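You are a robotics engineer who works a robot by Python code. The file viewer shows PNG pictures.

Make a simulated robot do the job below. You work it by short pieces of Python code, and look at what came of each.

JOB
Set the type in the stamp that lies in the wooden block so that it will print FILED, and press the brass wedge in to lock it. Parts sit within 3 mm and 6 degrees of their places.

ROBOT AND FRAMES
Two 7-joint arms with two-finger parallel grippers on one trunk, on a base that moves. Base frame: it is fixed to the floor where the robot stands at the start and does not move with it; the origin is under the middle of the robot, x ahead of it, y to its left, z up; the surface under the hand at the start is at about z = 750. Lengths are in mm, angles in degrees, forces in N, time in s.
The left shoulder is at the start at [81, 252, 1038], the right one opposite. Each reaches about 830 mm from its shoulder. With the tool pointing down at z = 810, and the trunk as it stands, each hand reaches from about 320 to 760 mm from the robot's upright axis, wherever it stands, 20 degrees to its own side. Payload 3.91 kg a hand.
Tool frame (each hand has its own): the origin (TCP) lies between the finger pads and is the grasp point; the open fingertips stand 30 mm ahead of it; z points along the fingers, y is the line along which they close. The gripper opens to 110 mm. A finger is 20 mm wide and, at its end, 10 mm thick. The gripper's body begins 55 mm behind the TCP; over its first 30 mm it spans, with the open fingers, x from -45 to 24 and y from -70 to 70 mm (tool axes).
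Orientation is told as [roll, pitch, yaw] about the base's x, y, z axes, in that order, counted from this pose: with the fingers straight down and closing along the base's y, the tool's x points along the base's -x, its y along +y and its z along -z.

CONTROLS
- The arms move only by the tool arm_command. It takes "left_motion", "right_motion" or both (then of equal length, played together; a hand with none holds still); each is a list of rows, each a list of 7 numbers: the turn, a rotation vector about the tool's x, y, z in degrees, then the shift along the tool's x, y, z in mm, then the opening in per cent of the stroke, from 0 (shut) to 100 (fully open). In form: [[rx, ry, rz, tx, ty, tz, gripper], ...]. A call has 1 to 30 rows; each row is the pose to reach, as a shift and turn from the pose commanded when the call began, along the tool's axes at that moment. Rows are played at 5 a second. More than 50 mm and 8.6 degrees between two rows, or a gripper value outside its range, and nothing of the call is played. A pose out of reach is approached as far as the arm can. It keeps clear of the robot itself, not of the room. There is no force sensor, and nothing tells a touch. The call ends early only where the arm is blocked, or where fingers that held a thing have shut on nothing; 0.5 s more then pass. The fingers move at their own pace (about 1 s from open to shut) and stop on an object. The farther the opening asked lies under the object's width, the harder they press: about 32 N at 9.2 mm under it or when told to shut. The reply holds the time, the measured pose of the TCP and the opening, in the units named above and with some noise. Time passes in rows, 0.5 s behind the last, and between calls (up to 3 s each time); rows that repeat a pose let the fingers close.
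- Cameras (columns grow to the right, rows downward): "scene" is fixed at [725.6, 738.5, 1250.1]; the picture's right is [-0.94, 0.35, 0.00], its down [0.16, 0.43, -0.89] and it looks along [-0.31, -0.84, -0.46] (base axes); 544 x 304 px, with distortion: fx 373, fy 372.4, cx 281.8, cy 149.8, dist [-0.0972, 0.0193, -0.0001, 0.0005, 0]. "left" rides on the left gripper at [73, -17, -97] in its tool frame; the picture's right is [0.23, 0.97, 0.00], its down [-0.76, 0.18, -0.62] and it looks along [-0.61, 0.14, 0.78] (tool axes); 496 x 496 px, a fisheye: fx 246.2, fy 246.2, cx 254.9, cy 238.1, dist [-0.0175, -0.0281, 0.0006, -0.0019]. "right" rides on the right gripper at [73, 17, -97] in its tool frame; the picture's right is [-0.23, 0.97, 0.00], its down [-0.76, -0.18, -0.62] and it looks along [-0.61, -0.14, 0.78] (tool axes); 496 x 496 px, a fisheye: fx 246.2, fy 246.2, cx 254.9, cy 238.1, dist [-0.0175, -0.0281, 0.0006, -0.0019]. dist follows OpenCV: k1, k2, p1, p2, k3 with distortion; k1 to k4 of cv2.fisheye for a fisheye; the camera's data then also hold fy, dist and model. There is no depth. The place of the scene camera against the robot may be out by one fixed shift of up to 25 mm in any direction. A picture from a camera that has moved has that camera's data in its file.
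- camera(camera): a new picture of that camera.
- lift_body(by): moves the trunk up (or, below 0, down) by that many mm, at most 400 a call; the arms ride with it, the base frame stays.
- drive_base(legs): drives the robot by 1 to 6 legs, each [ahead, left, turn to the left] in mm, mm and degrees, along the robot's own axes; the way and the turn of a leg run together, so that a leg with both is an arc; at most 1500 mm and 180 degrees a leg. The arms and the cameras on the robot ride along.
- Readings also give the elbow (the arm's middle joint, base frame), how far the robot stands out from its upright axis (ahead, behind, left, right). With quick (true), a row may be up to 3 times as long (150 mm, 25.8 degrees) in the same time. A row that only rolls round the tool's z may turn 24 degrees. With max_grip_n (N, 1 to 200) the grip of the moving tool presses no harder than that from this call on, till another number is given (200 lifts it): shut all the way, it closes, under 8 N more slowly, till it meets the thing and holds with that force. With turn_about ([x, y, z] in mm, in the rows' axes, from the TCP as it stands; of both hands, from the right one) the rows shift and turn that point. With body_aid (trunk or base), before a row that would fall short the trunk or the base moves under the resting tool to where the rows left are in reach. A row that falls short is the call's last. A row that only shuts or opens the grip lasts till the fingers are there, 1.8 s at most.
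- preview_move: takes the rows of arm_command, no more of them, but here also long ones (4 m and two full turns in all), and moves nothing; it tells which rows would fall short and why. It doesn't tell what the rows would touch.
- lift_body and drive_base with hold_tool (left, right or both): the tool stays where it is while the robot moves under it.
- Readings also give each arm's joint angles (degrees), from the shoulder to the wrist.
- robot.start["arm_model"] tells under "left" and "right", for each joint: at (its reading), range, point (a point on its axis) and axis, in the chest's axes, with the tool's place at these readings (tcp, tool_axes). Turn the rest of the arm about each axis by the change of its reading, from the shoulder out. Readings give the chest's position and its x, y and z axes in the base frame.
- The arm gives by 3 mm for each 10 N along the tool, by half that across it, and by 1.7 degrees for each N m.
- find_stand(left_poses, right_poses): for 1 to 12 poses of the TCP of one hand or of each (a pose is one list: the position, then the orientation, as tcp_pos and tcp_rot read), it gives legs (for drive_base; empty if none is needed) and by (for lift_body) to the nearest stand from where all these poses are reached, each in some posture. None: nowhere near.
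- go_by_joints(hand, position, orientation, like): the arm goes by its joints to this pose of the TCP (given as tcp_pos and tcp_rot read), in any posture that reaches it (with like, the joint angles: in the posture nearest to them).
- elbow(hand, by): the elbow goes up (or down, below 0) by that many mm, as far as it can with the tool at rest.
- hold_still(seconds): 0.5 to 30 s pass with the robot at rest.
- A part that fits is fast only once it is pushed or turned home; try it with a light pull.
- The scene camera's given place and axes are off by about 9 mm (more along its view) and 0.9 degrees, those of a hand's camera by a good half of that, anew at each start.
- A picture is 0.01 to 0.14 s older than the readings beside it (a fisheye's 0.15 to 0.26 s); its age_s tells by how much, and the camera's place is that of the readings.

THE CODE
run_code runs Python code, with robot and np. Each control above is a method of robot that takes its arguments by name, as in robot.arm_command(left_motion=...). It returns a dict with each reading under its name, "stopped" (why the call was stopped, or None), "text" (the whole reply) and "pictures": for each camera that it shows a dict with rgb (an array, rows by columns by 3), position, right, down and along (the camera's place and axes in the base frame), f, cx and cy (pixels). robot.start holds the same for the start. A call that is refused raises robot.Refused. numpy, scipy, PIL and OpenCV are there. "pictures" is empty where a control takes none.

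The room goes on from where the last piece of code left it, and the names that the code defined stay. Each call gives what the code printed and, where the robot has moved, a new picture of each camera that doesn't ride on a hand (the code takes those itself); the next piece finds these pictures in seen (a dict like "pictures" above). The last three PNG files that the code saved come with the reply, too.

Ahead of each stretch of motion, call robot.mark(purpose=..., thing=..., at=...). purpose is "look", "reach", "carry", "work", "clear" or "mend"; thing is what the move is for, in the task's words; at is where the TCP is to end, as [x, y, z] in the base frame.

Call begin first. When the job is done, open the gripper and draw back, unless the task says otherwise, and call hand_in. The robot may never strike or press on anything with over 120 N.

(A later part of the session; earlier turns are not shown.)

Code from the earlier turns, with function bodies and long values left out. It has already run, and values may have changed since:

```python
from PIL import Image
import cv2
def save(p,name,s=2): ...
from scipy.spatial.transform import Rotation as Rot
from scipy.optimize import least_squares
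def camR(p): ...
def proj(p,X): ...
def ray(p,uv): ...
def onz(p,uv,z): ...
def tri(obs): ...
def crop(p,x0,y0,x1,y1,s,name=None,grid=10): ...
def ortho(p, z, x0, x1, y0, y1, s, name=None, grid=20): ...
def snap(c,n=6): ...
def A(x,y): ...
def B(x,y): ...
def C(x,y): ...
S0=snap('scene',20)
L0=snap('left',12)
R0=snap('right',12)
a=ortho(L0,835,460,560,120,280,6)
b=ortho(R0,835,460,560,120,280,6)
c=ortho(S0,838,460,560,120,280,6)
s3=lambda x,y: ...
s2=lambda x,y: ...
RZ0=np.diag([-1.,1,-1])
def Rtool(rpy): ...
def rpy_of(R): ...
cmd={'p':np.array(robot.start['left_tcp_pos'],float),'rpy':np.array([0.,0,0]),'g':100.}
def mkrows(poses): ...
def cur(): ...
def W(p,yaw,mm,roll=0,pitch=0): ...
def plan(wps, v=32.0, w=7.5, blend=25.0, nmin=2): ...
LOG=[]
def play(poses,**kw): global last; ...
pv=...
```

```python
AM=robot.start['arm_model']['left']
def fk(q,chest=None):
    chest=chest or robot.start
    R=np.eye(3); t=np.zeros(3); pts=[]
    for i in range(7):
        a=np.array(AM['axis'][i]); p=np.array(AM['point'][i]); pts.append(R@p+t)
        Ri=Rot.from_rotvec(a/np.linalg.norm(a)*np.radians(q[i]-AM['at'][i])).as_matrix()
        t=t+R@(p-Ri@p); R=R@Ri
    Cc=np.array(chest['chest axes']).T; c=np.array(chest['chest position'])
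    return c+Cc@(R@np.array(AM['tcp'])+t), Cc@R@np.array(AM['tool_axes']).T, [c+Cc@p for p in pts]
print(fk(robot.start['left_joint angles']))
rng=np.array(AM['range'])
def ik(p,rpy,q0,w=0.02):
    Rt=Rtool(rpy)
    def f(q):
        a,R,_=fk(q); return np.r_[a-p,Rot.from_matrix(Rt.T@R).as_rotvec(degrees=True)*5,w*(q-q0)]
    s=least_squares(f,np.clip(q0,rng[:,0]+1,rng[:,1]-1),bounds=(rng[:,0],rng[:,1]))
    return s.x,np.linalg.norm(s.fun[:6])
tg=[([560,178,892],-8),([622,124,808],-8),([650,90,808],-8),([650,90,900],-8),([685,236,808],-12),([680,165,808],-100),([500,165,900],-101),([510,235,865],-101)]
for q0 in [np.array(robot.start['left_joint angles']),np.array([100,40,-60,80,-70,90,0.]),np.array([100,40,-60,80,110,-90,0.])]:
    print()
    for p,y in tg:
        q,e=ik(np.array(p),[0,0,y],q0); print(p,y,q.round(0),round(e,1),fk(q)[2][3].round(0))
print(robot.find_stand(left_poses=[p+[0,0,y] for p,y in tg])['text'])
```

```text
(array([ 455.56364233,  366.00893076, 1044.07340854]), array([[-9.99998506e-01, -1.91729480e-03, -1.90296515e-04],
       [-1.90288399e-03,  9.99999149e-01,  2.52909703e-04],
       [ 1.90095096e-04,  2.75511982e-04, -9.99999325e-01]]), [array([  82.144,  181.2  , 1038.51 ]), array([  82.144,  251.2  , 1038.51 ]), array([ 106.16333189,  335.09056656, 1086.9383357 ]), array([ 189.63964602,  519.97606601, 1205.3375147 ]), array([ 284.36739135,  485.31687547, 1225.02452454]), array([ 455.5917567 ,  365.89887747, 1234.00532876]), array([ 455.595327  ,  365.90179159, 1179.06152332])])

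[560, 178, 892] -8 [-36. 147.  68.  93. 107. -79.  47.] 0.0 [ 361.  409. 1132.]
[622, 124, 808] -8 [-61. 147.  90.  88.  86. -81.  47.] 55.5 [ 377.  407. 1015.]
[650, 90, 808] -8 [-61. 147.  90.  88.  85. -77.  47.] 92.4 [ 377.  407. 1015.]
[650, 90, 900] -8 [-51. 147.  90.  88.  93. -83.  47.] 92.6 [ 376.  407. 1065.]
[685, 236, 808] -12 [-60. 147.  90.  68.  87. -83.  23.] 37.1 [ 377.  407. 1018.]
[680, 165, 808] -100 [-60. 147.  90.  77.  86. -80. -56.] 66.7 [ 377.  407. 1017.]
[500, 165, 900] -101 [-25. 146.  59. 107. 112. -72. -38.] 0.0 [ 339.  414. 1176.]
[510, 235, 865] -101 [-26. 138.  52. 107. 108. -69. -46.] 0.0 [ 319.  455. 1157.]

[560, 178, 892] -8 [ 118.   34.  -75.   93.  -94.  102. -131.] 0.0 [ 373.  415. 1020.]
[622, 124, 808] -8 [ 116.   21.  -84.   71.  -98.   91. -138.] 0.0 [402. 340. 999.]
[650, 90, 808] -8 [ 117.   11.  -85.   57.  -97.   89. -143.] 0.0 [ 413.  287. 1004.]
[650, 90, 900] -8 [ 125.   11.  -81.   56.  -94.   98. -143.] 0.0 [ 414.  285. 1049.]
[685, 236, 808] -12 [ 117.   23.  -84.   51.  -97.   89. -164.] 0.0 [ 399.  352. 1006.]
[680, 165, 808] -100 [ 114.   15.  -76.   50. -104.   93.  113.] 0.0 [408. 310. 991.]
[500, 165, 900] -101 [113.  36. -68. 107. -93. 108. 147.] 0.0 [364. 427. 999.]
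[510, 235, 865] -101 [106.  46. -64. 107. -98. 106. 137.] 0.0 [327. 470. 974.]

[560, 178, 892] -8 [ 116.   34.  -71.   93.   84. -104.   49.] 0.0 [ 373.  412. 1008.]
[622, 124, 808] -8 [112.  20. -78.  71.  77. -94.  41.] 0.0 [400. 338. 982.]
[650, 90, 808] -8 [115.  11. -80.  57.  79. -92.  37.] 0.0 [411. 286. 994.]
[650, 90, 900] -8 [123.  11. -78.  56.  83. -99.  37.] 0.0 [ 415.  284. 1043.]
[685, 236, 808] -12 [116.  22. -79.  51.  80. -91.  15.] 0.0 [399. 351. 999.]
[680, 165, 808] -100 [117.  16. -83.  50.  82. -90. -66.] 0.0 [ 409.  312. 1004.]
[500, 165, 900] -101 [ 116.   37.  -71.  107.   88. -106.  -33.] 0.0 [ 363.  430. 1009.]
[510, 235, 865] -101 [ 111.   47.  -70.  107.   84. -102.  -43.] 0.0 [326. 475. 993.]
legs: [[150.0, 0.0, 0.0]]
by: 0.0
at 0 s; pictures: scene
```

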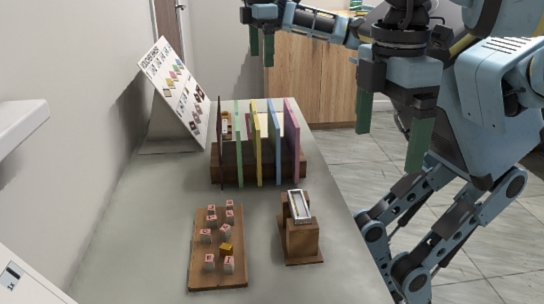

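```python
for p,y in tg: print(p,y,robot.find_stand(left_poses=[p+[0,0,y]])['text'].replace('\n',' '))
q0=np.array(robot.start['left_joint angles'])
for goal in [[540,215,930],[560,178,900]]:
    q1,e=ik(np.array(goal),[0,0,-8],np.array([116,40,-71,93,84,-100,49.]))
    print(q1.round(1),e)
    for t in np.linspace(0,1,11):
        a,R,pts=fk(q0+(q1-q0)*t); print(a.round(0),rpy_of(R).round(0),pts[3].round(0))
```

```text
[560, 178, 892] -8 legs: [] by: 0.0
[622, 124, 808] -8 legs: [[75.0, 0.0, 0.0]] by: 0.0
[650, 90, 808] -8 legs: [[75.0, -75.0, 0.0]] by: 0.0
[650, 90, 900] -8 legs: [[75.0, -75.0, 0.0]] by: 0.0
[685, 236, 808] -12 legs: [[75.0, 0.0, 0.0]] by: -100.0
[680, 165, 808] -100 legs: [[75.0, 0.0, 0.0]] by: -100.0
[500, 165, 900] -101 legs: [] by: 0.0
[510, 235, 865] -101 legs: [] by: 0.0
[ 119.6   40.2  -70.3   97.8   89.1 -107.3   48.9] 0.0008648922919689754
[ 456.  366. 1044.] [0. 0. 0.] [ 190.  520. 1205.]
[ 438.  431. 1039.] [-3. -2. 10.] [ 147.  547. 1179.]
[ 421.  476. 1018.] [-7. -1. 18.] [ 117.  568. 1139.]
[413. 498. 984.] [-12.   1.  23.] [ 105.  580. 1093.]
[417. 496. 946.] [-16.   4.  24.] [ 111.  584. 1045.]
[433. 472. 913.] [-19.   6.  22.] [ 135.  579. 1004.]
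[458. 430. 892.] [-21.   8.  18.] [174. 566. 975.]
[485. 377. 884.] [-20.   8.  12.] [221. 545. 961.]
[509. 320. 890.] [-17.   6.   5.] [271. 517. 967.]
[527. 264. 906.] [-10.   4.  -2.] [318. 483. 990.]
[540. 215. 930.] [-0. -0. -8.] [ 355.  444. 1029.]
[ 117.7   33.9  -72.7   92.5   85.5 -104.2   49.3] 0.0008299266582479051
[ 456.  366. 1044.] [0. 0. 0.] [ 190.  520. 1205.]
[ 440.  436. 1036.] [-3. -2. 11.] [ 146.  549. 1175.]
[ 425.  483. 1009.] [-8. -1. 20.] [ 118.  570. 1132.]
[418. 505. 970.] [-13.   2.  25.] [ 107.  582. 1081.]
[425. 500. 926.] [-17.   5.  26.] [ 116.  583. 1031.]
[445. 470. 888.] [-21.   8.  24.] [144. 576. 987.]
[473. 421. 863.] [-22.  10.  19.] [186. 558. 956.]
[503. 360. 854.] [-21.  10.  13.] [236. 532. 944.]
[529. 295. 859.] [-18.   8.   6.] [289. 498. 950.]
[547. 232. 876.] [-11.   5.  -1.] [337. 458. 976.]
[560. 178. 900.] [-0. -0. -8.] [ 374.  413. 1017.]
at 0 s; pictures: scene
```

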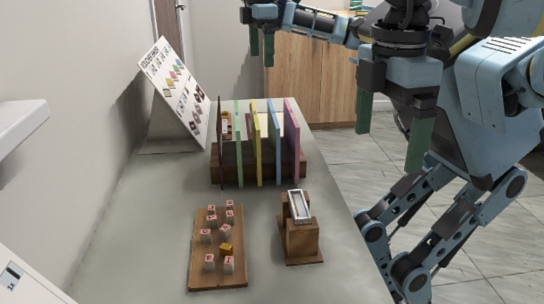

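```python
for p,y in tg+[([650,90,808],-170),([650,90,808],172),([642,165,808],-45),([642,165,808],135),([652,211,800],-125),([652,211,800],55)]:
    print(p,y,robot.preview_move(left_motion=mkrows([W(p,y,30)]))['text'].replace('\n',' '))
for uv in [(250,80),(200,63),(150,53)]: print(onz(L0,uv,750))
print(onz(R0,(260,26),750))
```

```text
[560, 178, 892] -8 every row is in reach
[622, 124, 808] -8 left hand would fall short: row 1 (row 1: joint 2 at its end (1 is at the shoulder); short by 91.0 mm and 2.0 degrees; another posture of the arm reaches the last pose; with body_aid the robot looks for a place from which the rows are in reach)
[650, 90, 808] -8 left hand would fall short: row 1 (row 1: joint 2 at its end (1 is at the shoulder); short by 143.0 mm and 3.0 degrees; another posture of the arm reaches the last pose; with body_aid the robot looks for a place from which the rows are in reach)
[650, 90, 900] -8 left hand would fall short: row 1 (row 1: joint 2 at its end (1 is at the shoulder); short by 134.0 mm and 3.0 degrees; another posture of the arm reaches the last pose; with body_aid the robot looks for a place from which the rows are in reach)
[685, 236, 808] -12 left hand would fall short: row 1 (row 1: joint 2 at its end (1 is at the shoulder); short by 62.0 mm and 3.0 degrees; another posture of the arm reaches the last pose; with body_aid the robot looks for a place from which the rows are in reach)
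[680, 165, 808] -100 left hand would fall short: row 1 (row 1: joint 2 at its end (1 is at the shoulder); short by 104.0 mm and 27.0 degrees; another posture of the arm reaches the last pose; with body_aid the robot looks for a place from which the rows are in reach)
[500, 165, 900] -101 every row is in reach
[510, 235, 865] -101 every row is in reach
[650, 90, 808] -170 left hand would fall short: row 1 (row 1: joint 2 at its end (1 is at the shoulder); short by 140.0 mm and 58.0 degrees; another posture of the arm reaches the last pose; with body_aid the robot looks for a place from which the rows are in reach)
[650, 90, 808] 172 left hand would fall short: row 1 (row 1: joint 2 at its end (1 is at the shoulder); short by 140.0 mm and 58.0 degrees; another posture of the arm reaches the last pose; with body_aid the robot looks for a place from which the rows are in reach)
[642, 165, 808] -45 left hand would fall short: row 1 (row 1: joint 2 at its end (1 is at the shoulder); short by 71.0 mm and 9.0 degrees; another posture of the arm reaches the last pose; with body_aid the robot looks for a place from which the rows are in reach)
[642, 165, 808] 135 left hand would fall short: row 1 (row 1: joint 2 at its end (1 is at the shoulder); short by 70.0 mm and 25.0 degrees; another posture of the arm reaches the last pose; with body_aid the robot looks for a place from which the rows are in reach)
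[652, 211, 800] -125 left hand would fall short: row 1 (row 1: joint 2 at its end (1 is at the shoulder); short by 45.0 mm and 16.0 degrees; another posture of the arm reaches the last pose; with body_aid the robot looks for a place from which the rows are in reach)
[652, 211, 800] 55 left hand would fall short: row 1 (row 1: joint 2 at its end (1 is at the shoulder); short by 44.0 mm and 7.0 degrees; another posture of the arm reaches the last pose; with body_aid the robot looks for a place from which the rows are in reach)
[393.24850618 343.05158907 750.        ]
[377.48568342 261.9686139  750.        ]
[362.6104719  174.16359358 750.        ]
[326.87823876 -65.14625944 750.        ]
at 0 s; pictures: scene
```

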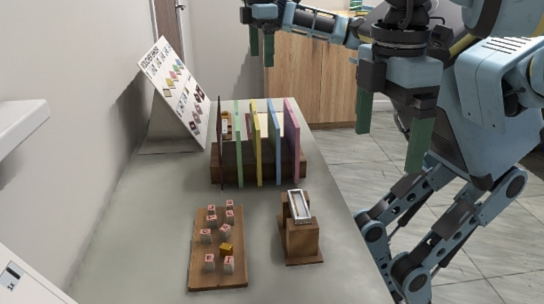

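```python
goal=[535,200,945]
q1,e=ik(np.array(goal),[0,0,-8],np.array([116,40,-71,93,84,-100,49.]))
robot.mark(purpose='reach',thing='type F',at=[622,124,808])
r=robot.go_by_joints(hand='left',position=goal,orientation=[0,0,-8],like=[float(v) for v in q1])
print(r['text']); last=r
cmd['p']=np.array(goal,float); cmd['rpy']=np.array([0,0,-8.])
L1=snap('left',10); L1['tcp']=(r['left_tcp_pos'],r['left_tcp_rot']); save(L1,'a.png')
ortho(L1,835,465,545,130,270,8,'b.png'); ortho(L1,788,580,730,60,290,5,'c.png')
```

```text
time_s: 5.1
left_tcp_pos: [535.1, 198.6, 946.1]
left_tcp_rot: [-0.1, 0.0, -7.9]
left_opening: 110.1
left_joint angles: [124.7, 38.8, -74.5, 97.5, 93.0, -105.8, 51.4]
left_elbow: [358.8, 439.6, 1046.9]
right_tcp_pos: [485.2, -109.6, 1060.1]
right_tcp_rot: [0.1, 0.0, -0.1]
right_opening: 110.1
right_joint angles: [135.6, 25.1, -68.3, 94.5, -75.9, 115.3, -105.3]
right_elbow: [385.6, -369.1, 1112.5]
trunk travel left (down, up): [-299.0, 216.0]
robot x, y, heading: [-1.2, 0.1, 0.1]
stands out: [586.0, 316.0, 512.0, 442.0]
chest position: [64.6, 0.0, 1048.3]
chest axes: [[0.8316, 0.0, -0.5554], [0.0, 1.0, 0.0], [0.5554, 0.0, 0.8316]]
at 5 s; pictures: scene, a.png, b.png, c.png
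```

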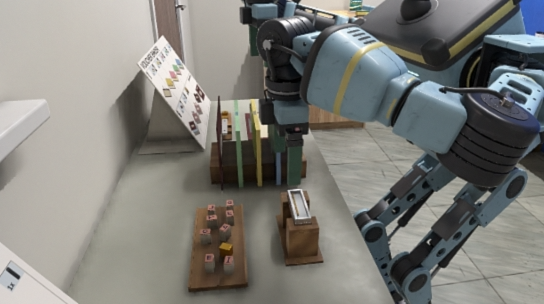

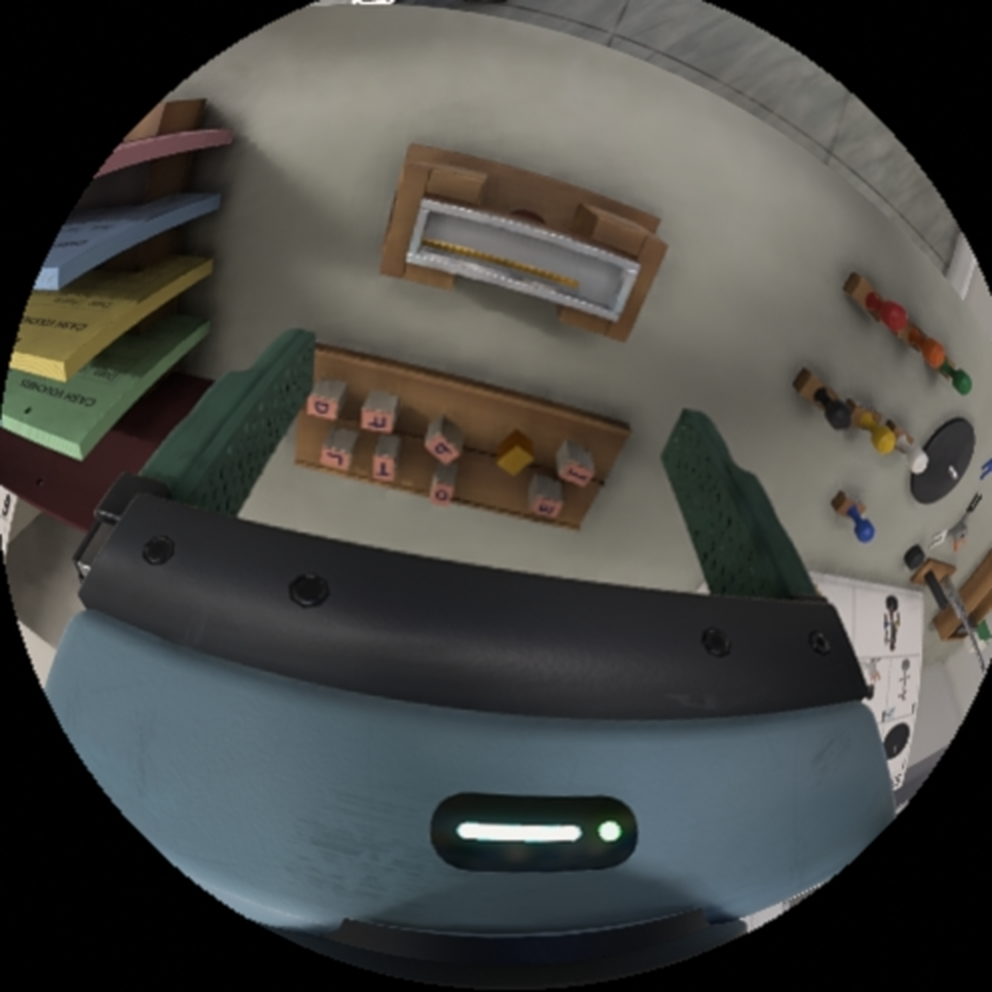

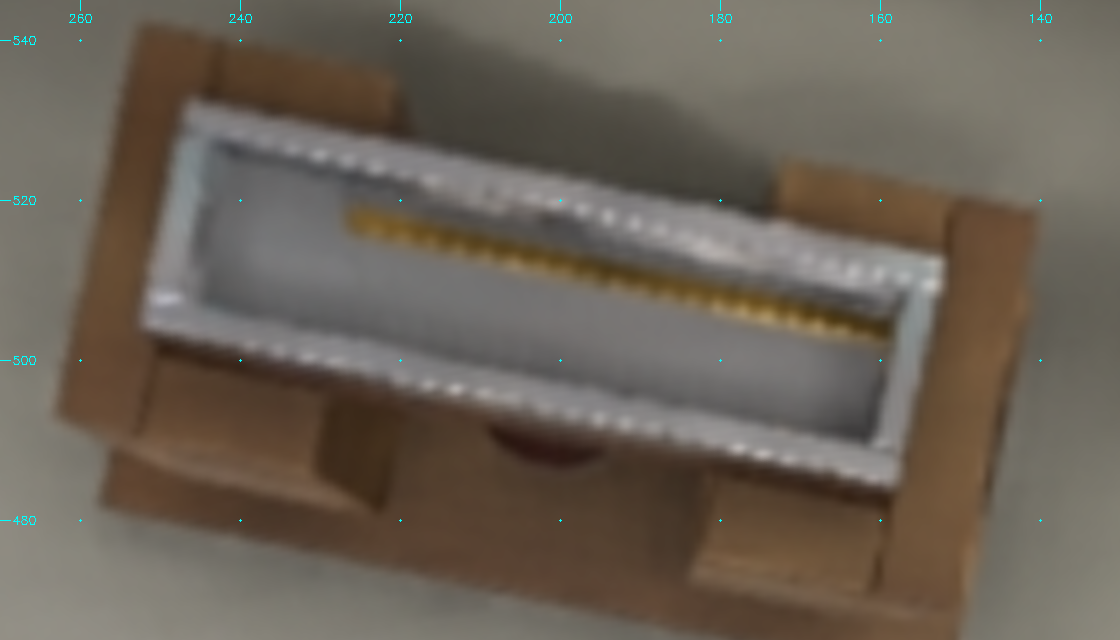

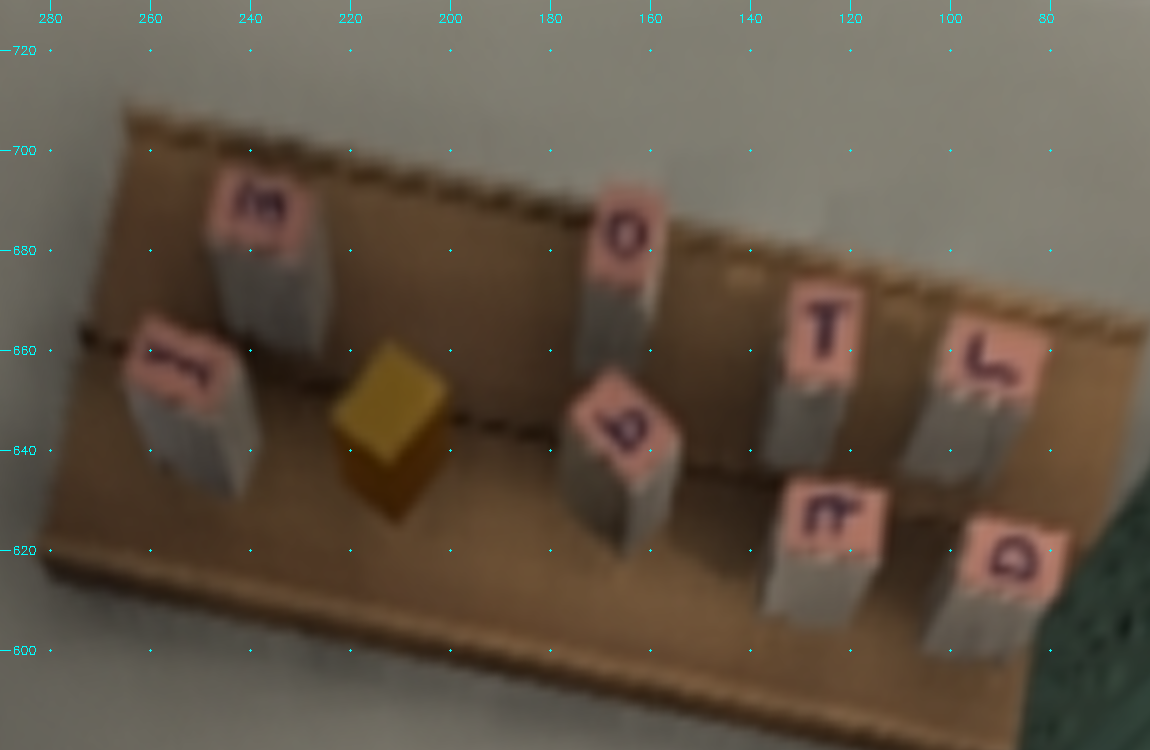

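```python
def toolcam(p,d=np.zeros(6)):
    q=dict(p); q['position']=CAMP0+d[:3]; R=CAMR0@Rot.from_rotvec(np.radians(d[3:])).as_matrix().T
    q['right'],q['down'],q['along']=R; return q
L0['tcp']=(robot.start['left_tcp_pos'],robot.start['left_tcp_rot'])
for p in [L0,L1]:
    R=Rtool(p['tcp'][1]); print(R.T@(p['position']-p['tcp'][0]),(camR(p)@R).round(4))
for i in range(4):
    p=robot.camera(camera='left')['pictures']['left']; print(p['position'],p['along'],p['right'])
R=Rtool(L1['tcp'][1]); CAMP0=R.T@(L1['position']-L1['tcp'][0]); CAMR0=camR(L1)@R
def draw(im,p,polys,x0,y0,s,col=(255,0,0),closed=True):
    for pl in polys:
        pl=np.array(pl,float); n=len(pl); 
        for i in range(n if closed else n-1):
            X=np.linspace(pl[i],pl[(i+1)%n],12); uv=(proj(p,X)-[x0,y0]+.5)*s-.5
            cv2.polylines(im,[np.round(uv*16).astype(np.int32)],False,col,1,cv2.LINE_AA,4)
    return im
def bright(p,g=0.6):
    q=dict(p); q['rgb']=(255*(p['rgb']/255.)**g).astype(np.uint8); return q
def fing(o): return [[[10,s*o/2,-40],[10,s*o/2,30],[-10,s*o/2,30],[-10,s*o/2,-40]] for s in(-1,1)]+[[[10,s*o/2,30],[10,s*(o/2+10),30],[10,s*(o/2+10),10],[10,s*o/2,10]] for s in (-1,1)]
a=draw(crop(bright(L1),90,150,180,260,8),toolcam(L1),fing(110),90,150,8)
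b=draw(crop(bright(L1),315,190,405,300,8),toolcam(L1),fing(110),315,190,8)
Image.fromarray(np.hstack([a,b])).save('a.png')
crop(bright(L1,.7),145,175,320,270,8,'b.png')
```

```text
[ 71.93270266 -18.50533149 -96.93244552] [[ 0.2274  0.9738  0.0017]
 [-0.7603  0.1786 -0.6245]
 [-0.6084  0.1407  0.7809]]
[ 72.31900424 -16.66516064 -96.67106106] [[ 0.2266  0.974  -0.0016]
 [-0.7622  0.1764 -0.6227]
 [-0.6063  0.1423  0.7825]]
[ 461.2  192.2 1042.8] [ 0.6199  0.0563 -0.7827] [-9.060e-02  9.959e-01 -1.000e-04]
[ 461.2  192.2 1042.8] [ 0.6199  0.0563 -0.7827] [-9.060e-02  9.959e-01 -1.000e-04]
[ 461.2  192.2 1042.8] [ 0.6199  0.0563 -0.7827] [-9.060e-02  9.959e-01 -1.000e-04]
[ 461.2  192.2 1042.8] [ 0.6199  0.0563 -0.7827] [-9.060e-02  9.959e-01 -1.000e-04]
at 5 s; pictures: a.png, b.png
```

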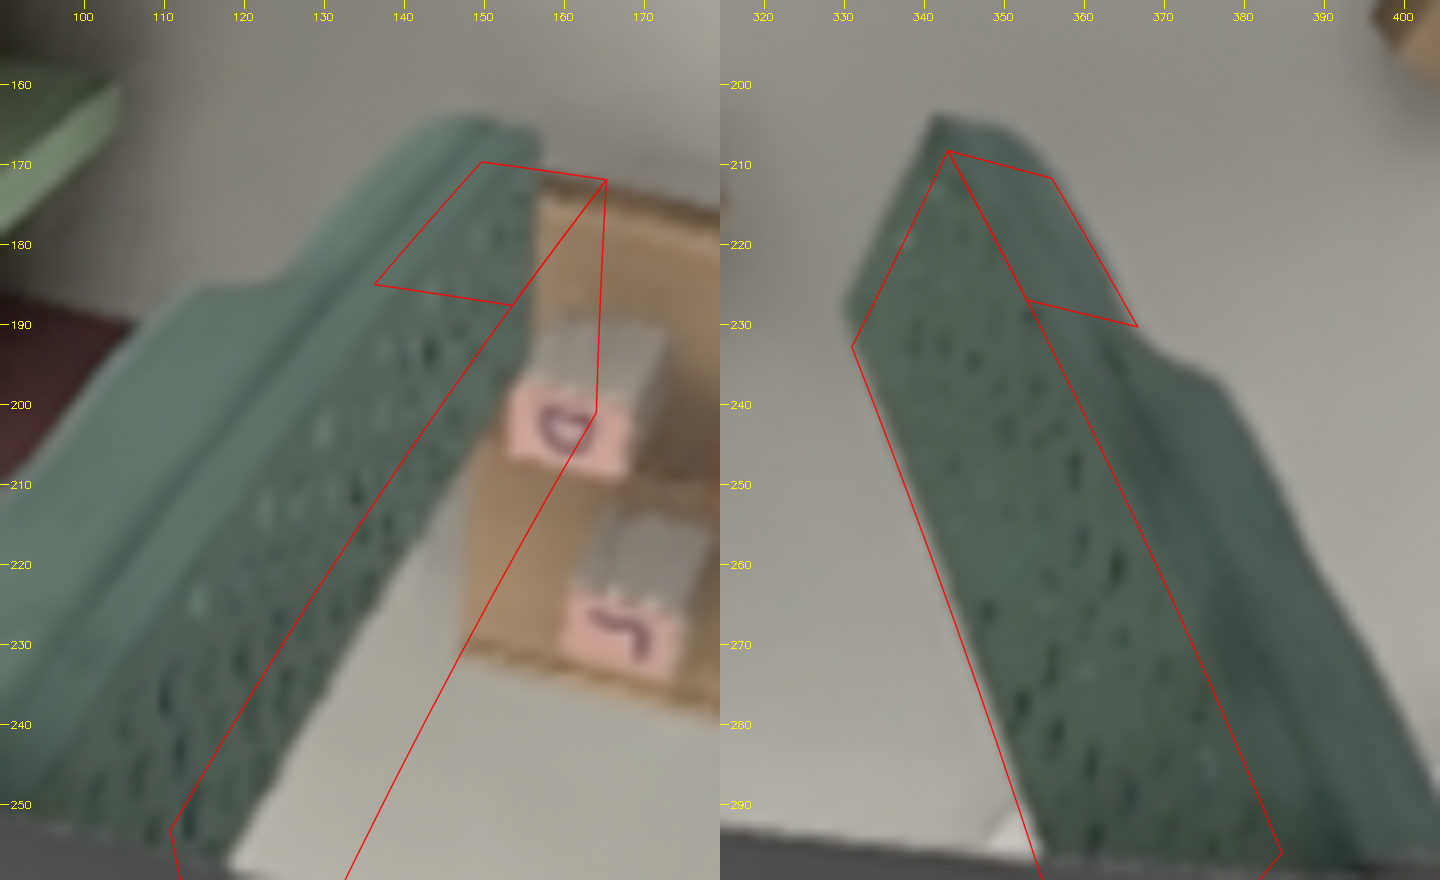

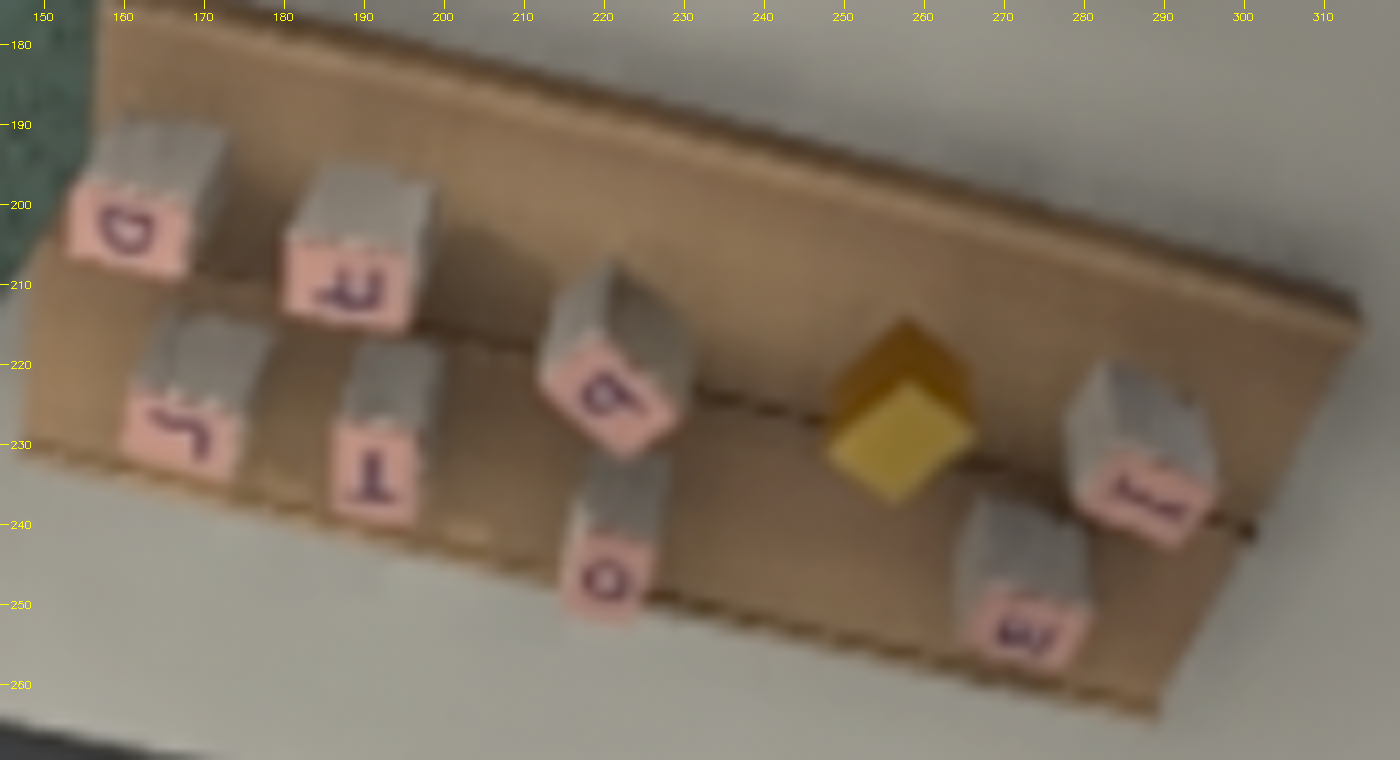

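```python
CAMP0=np.array([72.6,-17.1,-97.])
M=np.array([[0.2275,0.9738,0],[-0.7613,0.1778,-0.6235],[-0.6072,0.1418,0.7818]]); u,_,vt=np.linalg.svd(M); CAMR0=u@vt
def toolpose(p):
    u,_,vt=np.linalg.svd(camR(p)); R=(u@vt).T@CAMR0
    return p['position']-R@CAMP0,R
def cal(p,d=None):
    d=DC if d is None else d
    t,R=toolpose(p); q=toolcam(p,d); q['position']=t+R@q['position']
    for k in ['right','down','along']: q[k]=R@q[k]
    return q
for p in[L0,L1]: t,R=toolpose(p); print(t.round(1),rpy_of(R).round(2))
FO=[([10,-55,30],(157.2,166)),([-10,-55,30],(156,195)),([10,55,30],(341,203.6)),([-10,55,30],(329.5,228))]
def f(d): return np.r_[np.concatenate([proj(toolcam(L1,d),X)-uv for X,uv in FO])/.6,d[:3]/3,d[3:]/.3]
s=least_squares(f,np.zeros(6)); DC=s.x; print(DC.round(2),s.fun.round(1))
def D_(x,y): return (145+x/8-.5,175+y/8-.5)
for k,a,b in [('D',B(120,680),D_(135,228)),('I',B(665,895),D_(1143,494)),('W',B(527,848),D_(902,442)),('E',B(607,975),D_(1025,625))]:
    print(k,tri([(cal(L0),a),(cal(L1),b)]))
print(onz(cal(L1),D_(351,284),785))
```

```text
[ 454.9  365.3 1044.7] [ 0.02 -0.09  0.09]
[535.3 199.1 945.7] [-0.02  0.08 -7.95]
[-4.49  4.6   3.27 -0.1  -0.13 -0.02] [ 0.2 -0.9  0.6  1.1  0.4 -1.  -1.   1.1 -1.5  1.5  1.1 -0.3 -0.4 -0.1]
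D (array([619.53298112,  95.50610692, 791.31663242]), [array([ 0. , -0.1]), array([0. , 0.1])])
I (array([662.8582811 , 257.65542625, 784.44872498]), [array([ 0. , -0.2]), array([-0. ,  0.3])])
W (array([658.50420871, 217.05057565, 780.82282724]), [array([ 0. , -0.2]), array([-0. ,  0.3])])
E (array([692.24089862, 241.72640302, 786.07825739]), [array([ 0.1, -0.3]), array([-0. ,  0.4])])
[631.66409948 128.18554027 785.        ]
at 5 s; pictures: none, as the robot has not moved
```

```python
robot.mark(purpose='reach',thing='type F',at=[626,128,805])
play(plan([W([626,128,842],-6,30)]))
def look(n=8):
    p=snap('left',n); t,R=toolpose(p); p['cmd']=cur(); p['meas']=(last['left_tcp_pos'],last['left_tcp_rot'],last['left_opening'])
    print('tool from cam',t.round(1),rpy_of(R).round(2)); return p
L2=look(); save(bright(L2,.7),'a.png')
ortho(bright(cal(L2),.7),785,590,730,65,285,6,'b.png')
a=draw(crop(bright(L2),150,90,340,280,6),toolcam(L2,DC),fing(last['left_opening']),150,90,6); Image.fromarray(a).save('c.png')
```

```text
rows 7 stopped None t 7.0 | cmd [626.  128.  842.    0.    0.   -6.   27.3] | meas [625.3, 126.2, 841.0] [-0.1, 0.2, -6.1] 30.0 | j [117.8, 19.9, -81.0, 69.5, 82.6, -94.7, 42.9]
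tool from cam [626.7 125.9 841.8] [-0.21  0.26 -6.08]
at 7 s; pictures: scene, a.png, b.png, c.png
```

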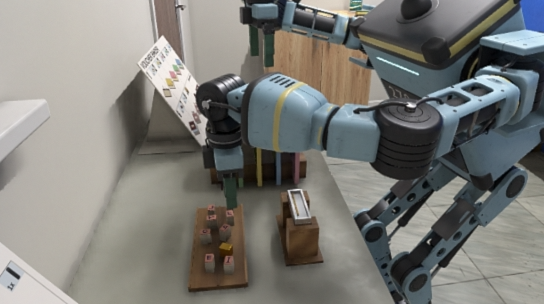

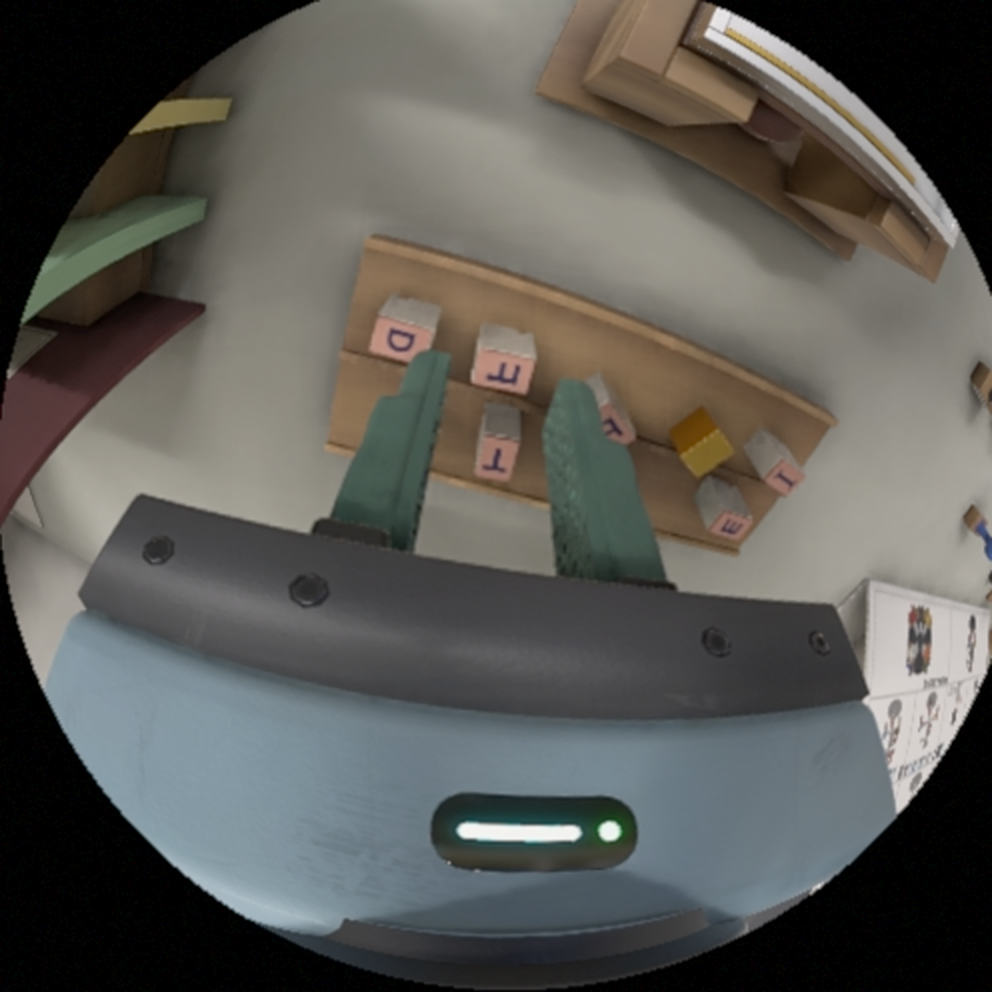

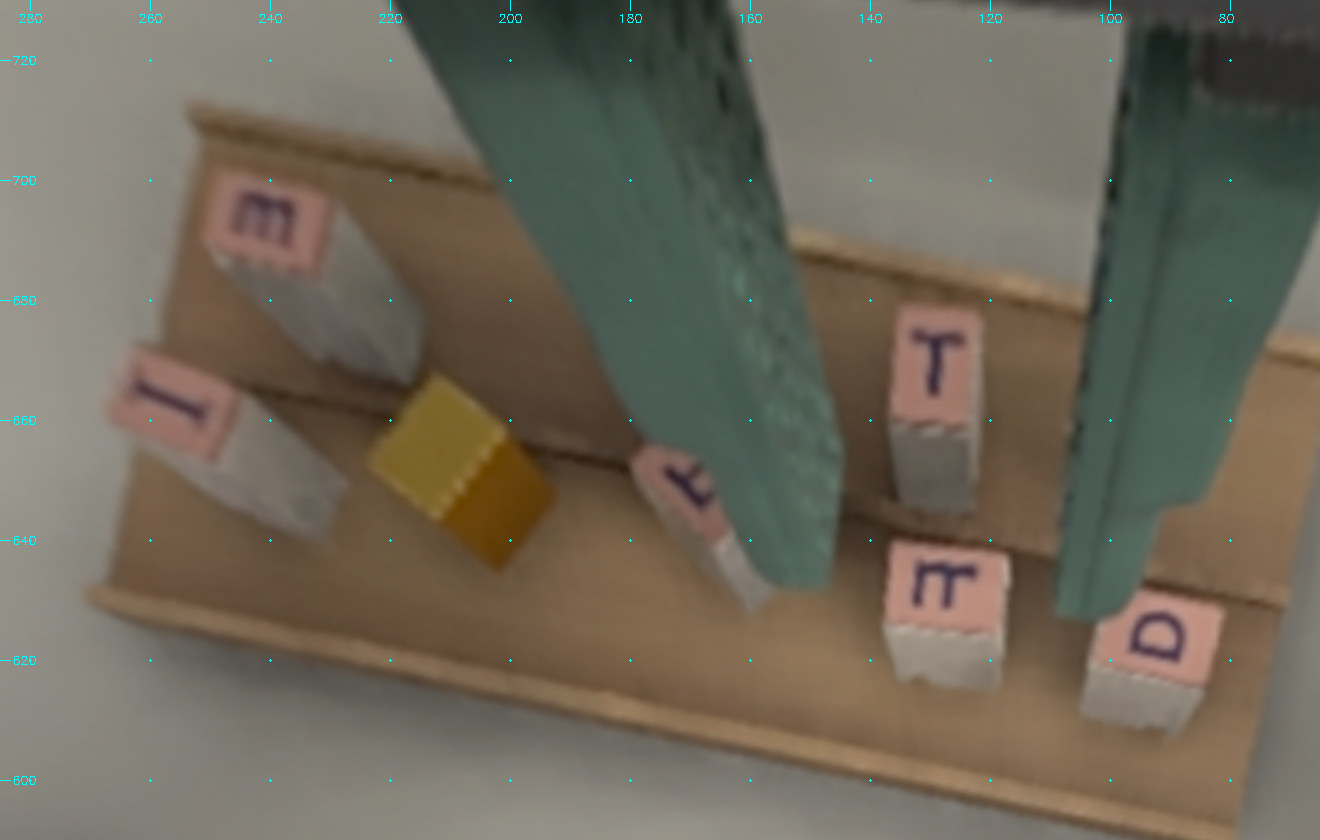

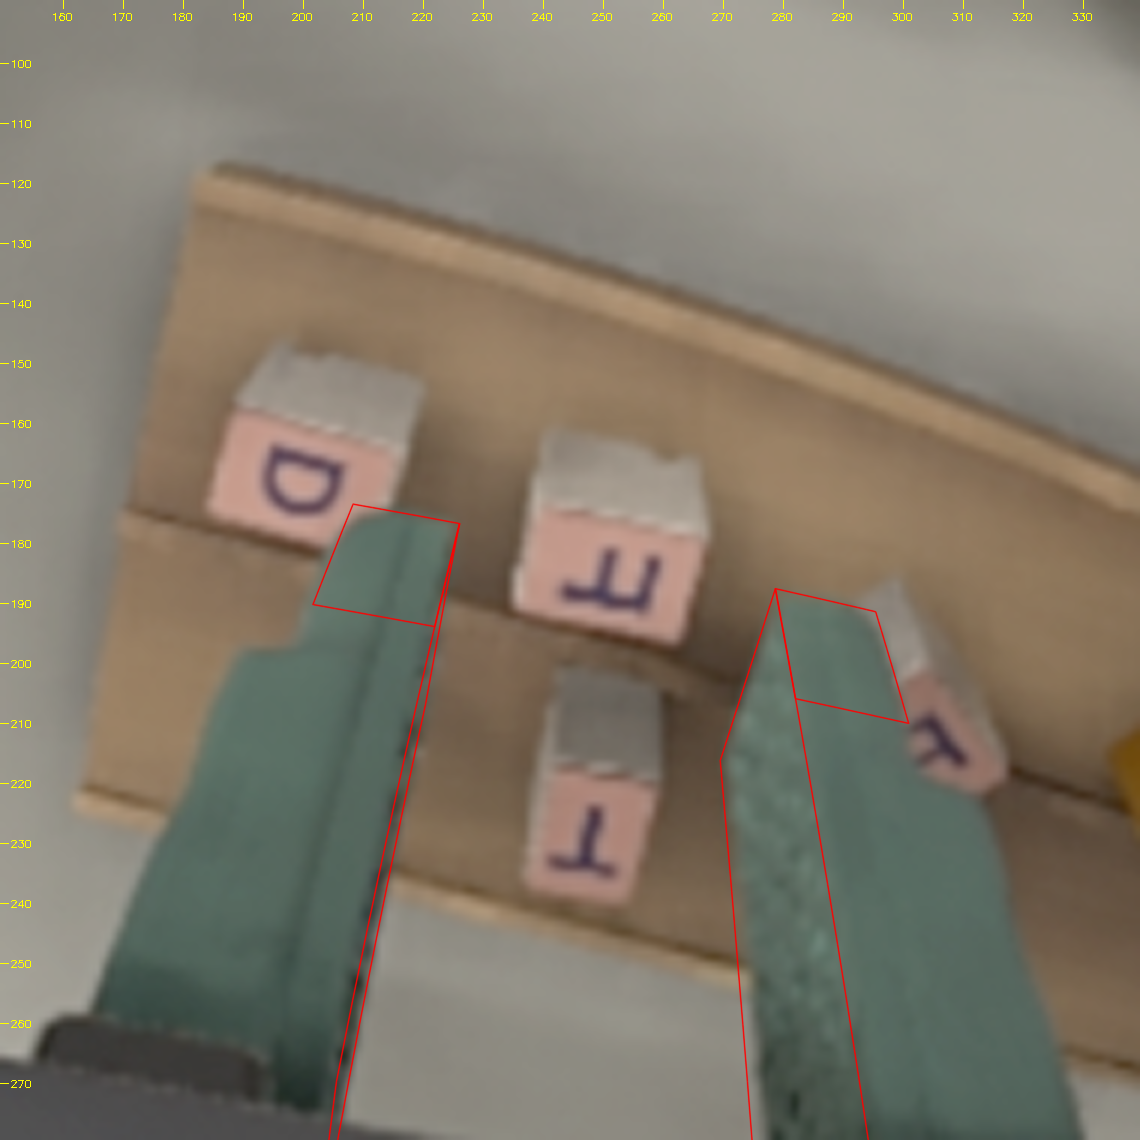

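```python
from scipy.ndimage import map_coordinates
def rect(x,y,z,yaw,a,b):
    c,s=np.cos(np.radians(yaw)),np.sin(np.radians(yaw))
    return np.array([[x+c*i*a/2-s*j*b/2,y+s*i*a/2+c*j*b/2,z] for i,j in[(-1,-1),(1,-1),(1,1),(-1,1)]])
def handmask(p,o,held=False):
    m=np.zeros((496,496),np.uint8); tc=toolcam(p,DC)
    for s in(-1,1):
        for (z0,z1,th) in[(0,31,11),(-30,5,16),(-60,-30,19)]:
            X=[[x,s*(o/2+y),z] for x in(-11,11) for y in(-.7,th) for z in(z0,(z0+z1)/2,z1)]
            cv2.fillConvexPoly(m,cv2.convexHull(np.round(proj(tc,X)).astype(np.int32)),1)
    if held:
        X=[[x,y,z] for x in(-13,6) for y in(-11.5,11.5) for z in(16,50)]
        cv2.fillConvexPoly(m,cv2.convexHull(np.round(proj(tc,X)).astype(np.int32)),1)
    cv2.fillPoly(m,[np.array([[66,244],[240,279],[420,298],[460,495],[10,495],[30,290]])],1)
    yy,xx=np.mgrid[:496,:496]; m[np.hypot(xx-254.9,yy-238.1)>248]=1; m[:2]=1; m[:,-2:]=1; m[:,:2]=1
    return cv2.dilate(m,np.ones((5,5),np.uint8))
def findedge(pc,Xa,Xb,mask=None,h=2.5,minc=12):
    uv=proj(pc,np.linspace(Xa,Xb,7)); t=uv[-1]-uv[0]
    if uv.min()<4 or uv.max()>491: return None
    if mask is not None and mask[np.round(uv[:,1]).astype(int),np.round(uv[:,0]).astype(int)].any(): return None
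    n=np.array([-t[1],t[0]])/np.linalg.norm(t); ss=np.arange(-h-2,h+2.01,.25)
    G=uv[:,None,:]+ss[None,:,None]*n
    pr=cv2.remap(pc['rgb'].astype(np.float32),G[...,0].astype(np.float32),G[...,1].astype(np.float32),cv2.INTER_CUBIC).mean(0)
    g=np.linalg.norm(pr[10:]-pr[:-10],axis=1); sc=ss[5:-5]; ok=np.abs(sc)<=h
    i=np.argmax(g*ok*np.exp(-.5*(sc/(1.5*h))**2))+5
    a=pr[max(i-7,0):max(i-4,1)].mean(0); b=pr[i+5:i+8].mean(0); d=b-a
    if np.linalg.norm(d)<minc: return None
    w=np.clip((pr[i-5:i+6]-a)@d/(d@d),0,1); off=ss[i+5]+.125-w.sum()*.25
    return uv[3]+off*n,n,np.linalg.norm(d)
PAR=dict(ta=14.,tb=20.,tz=786.,sx=512.,sy=204.,sz=835.,syaw=-11.7,sa=28.,sb=96.,fo=.5,fw=10.,fz=30.,wz=782.,wa=16.,wb=18.,Wx=657.,Wy=216.,Wyaw=55.)
for k,(x,y,a) in dict(F=(632,127.3,-4),D=(624.5,92.3,-11),L=(662,97,-10),T=(669,129,87),E=(692,241,-16),I=(662.5,257,-25),P=(649,170,-48),O=(689,170,80)).items():
    PAR[k+'x'],PAR[k+'y'],PAR[k+'yaw']=x,y,a
for i in range(6): PAR['d%d'%i]=DC[i]
VIEWS={}
def addview(name,p,objs,o,held=False):
    t,R=toolpose(p); m=p.get('meas') or p['tcp']
    t=(t+np.array(m[0]))/2; R=Rot.from_matrix([R,Rtool(m[1])]).mean().as_matrix()
    VIEWS[name]=dict(p=p,objs=objs,o=o,t=t,R=R,mask=handmask(p,o,held),obs=[])
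    for i in range(6): PAR[name+'_%d'%i]=0.
def vtool(name,P=None):
    P=P or PAR; v=VIEWS[name]; e=np.array([P[name+'_%d'%i] for i in range(6)])
    return v['t']+e[:3],Rot.from_rotvec(np.radians(e[3:])).as_matrix()@v['R']
def vcam(name,P=None):
    P=P or PAR; t,R=vtool(name,P); q=toolcam(VIEWS[name]['p'],np.array([P['d%d'%i] for i in range(6)])); q['position']=t+R@q['position']
    for k in ['right','down','along']: q[k]=R@q[k]
    return q
def shape(k,P=None):
    P=P or PAR
    if k=='s': return rect(P['sx'],P['sy'],P['sz'],P['syaw'],P['sa'],P['sb'])
    if k=='W': return rect(P['Wx'],P['Wy'],P['wz'],P['Wyaw'],P['wa'],P['wb'])
    return rect(P[k+'x'],P[k+'y'],P['tz'],P[k+'yaw'],P['ta'],P['tb'])
def detect(name,h=2.5):
    v=VIEWS[name]; pc=vcam(name); v['obs']=[]
    for k in v['objs']:
        S=shape(k)
        for e in range(4):
            a,b=S[e],S[(e+1)%4]; L=np.linalg.norm(a-b); n=max(2,int(L/9)); ts=np.linspace(2/L,1-2/L,n+1)
            for t0,t1 in zip(ts[:-1],ts[1:]):
                r=findedge(pc,a+(b-a)*t0,a+(b-a)*t1,v['mask'],h)
                if r: v['obs'].append((k,e,(t0+t1)/2,r[0],r[1]))
FO=[(110.1,1,-1,(157.2,166)),(110.1,-1,-1,(156,195)),(110.1,1,1,(341,203.6)),(110.1,-1,1,(329.5,228)),(30,1,-1,(224.7,176.3)),(30,1,1,(279.2,188.7)),(30,-1,1,(270.3,216.5))]
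def resid(P,names):
    d=np.array([P['d%d'%i] for i in range(6)]); out=[]; pri=[d[:3]/3.5,d[3:]/.35,[(P['fo']-.3)/.5,(P['fw']-10)/.4,(P['fz']-30)/.5]]
    tc=toolcam(L1,d)
    for o,sx,sy,uv in FO: pri.append((proj(tc,[sx*P['fw'],sy*(o/2+P['fo']),P['fz']])-uv)/.6)
    for n in names:
        v=VIEWS[n]; pc=vcam(n,P); Sh={k:shape(k,P) for k in v['objs']}
        e=np.array([P[n+'_%d'%i] for i in range(6)]); pri+= [e[:3]/.4,e[3:]/.08]
        if not v['obs']: continue
        X=np.array([Sh[k][e]*(1-t)+Sh[k][(e+1)%4]*t for k,e,t,_,_ in v['obs']])
        r=((proj(pc,X)-np.array([o[3] for o in v['obs']]))*np.array([o[4] for o in v['obs']])).sum(1); v['res']=r
        z=r/.4; out.append(np.sign(z)*np.sqrt(2*np.log1p(z*z/2)))
    return np.concatenate(out+pri)
def solve(keys=None,names=None,hs=(3,2,1.5)):
    global DC,SD
    names=names or list(VIEWS); keys=keys or list(PAR)
    for h in hs:
        for n in names: detect(n,h)
        x0=np.array([PAR[k] for k in keys])
        s=least_squares(lambda x:np.r_[resid({**PAR,**dict(zip(keys,x))},names),(x-x0)/50],x0,max_nfev=15)
        PAR.update(zip(keys,s.x)); DC=np.array([PAR['d%d'%i] for i in range(6)])
    SD=dict(zip(keys,np.sqrt(np.diag(np.linalg.inv(s.jac.T@s.jac))))); resid(PAR,names)
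    for n in names: print(n,len(VIEWS[n]['obs']),'rms',np.sqrt(np.mean(VIEWS[n]['res']**2)).round(2),'med',np.median(abs(VIEWS[n]['res'])).round(2),vtool(n)[0].round(2),rpy_of(vtool(n)[1]).round(2))
    print(', '.join('%s %.2f(%.2f)'%(k,PAR[k],SD[k]) for k in keys if '_' not in k))
def show(name,x0,y0,x1,y1,s,fn=None):
    v=VIEWS[name]; pc=vcam(name); im=draw(crop(bright(pc,.7),x0,y0,x1,y1,s),pc,[shape(k) for k in v['objs']],x0,y0,s)
    for o in v['obs']: cv2.circle(im,tuple(int(a) for a in (o[3]-[x0,y0]+.5)*s),2,(0,255,0),-1)
    if fn: Image.fromarray(im).save(fn)
    return im
addview('L0',L0,list('sDIEW'),110); addview('L1',L1,list('sFDLTEIPOW'),110); addview('L2',L2,list('sFDTEIPW'),30)
solve(hs=(4,3,2,1.5))
show('L0',75,95,215,255,6,'a.png'); show('L1',140,80,335,270,6,'b.png'); show('L2',170,0,490,285,4,'c.png');
```

```text
L0 44 rms 0.67 med 0.23 [ 454.59  365.98 1044.82] [ 0.06 -0.05  0.17]
L1 95 rms 0.52 med 0.17 [534.99 198.99 945.61] [-0.09  0.07 -7.95]
L2 49 rms 0.55 med 0.18 [626.16 125.95 841.58] [-0.12  0.22 -6.13]
ta 14.47(0.17), tb 20.01(0.20), tz 783.96(1.28), sx 511.37(0.56), sy 206.36(0.39), sz 837.28(1.08), syaw -11.81(0.22), sa 28.96(0.16), sb 94.95(0.40), fo 0.75(0.25), fw 9.81(0.16), fz 29.97(0.50), wz 778.96(1.33), wa 16.37(0.36), wb 20.53(0.32), Wx 658.73(0.85), Wy 216.86(0.53), Wyaw 51.50(1.85), Fx 631.51(0.72), Fy 127.27(0.42), Fyaw -5.71(1.80), Dx 623.65(0.73), Dy 91.59(0.54), Dyaw -13.74(2.55), Lx 663.51(0.92), Ly 95.31(0.61), Lyaw -14.30(4.46), Tx 669.21(0.84), Ty 129.08(0.46), Tyaw 86.28(2.02), Ex 694.26(0.96), Ey 247.29(0.64), Eyaw -2.99(2.91), Ix 662.27(0.85), Iy 258.37(0.61), Iyaw -23.52(2.72), Px 650.26(0.81), Py 168.94(0.52), Pyaw -42.00(3.41), Ox 688.53(0.99), Oy 168.80(0.62), Oyaw 87.29(5.06), d0 -4.18(0.59), d1 4.43(0.35), d2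 1.36(0.94), d3 -0.10(0.13), d4 0.13(0.17), d5 -0.08(0.13)
at 7 s; pictures: a.png, b.png, c.png
```

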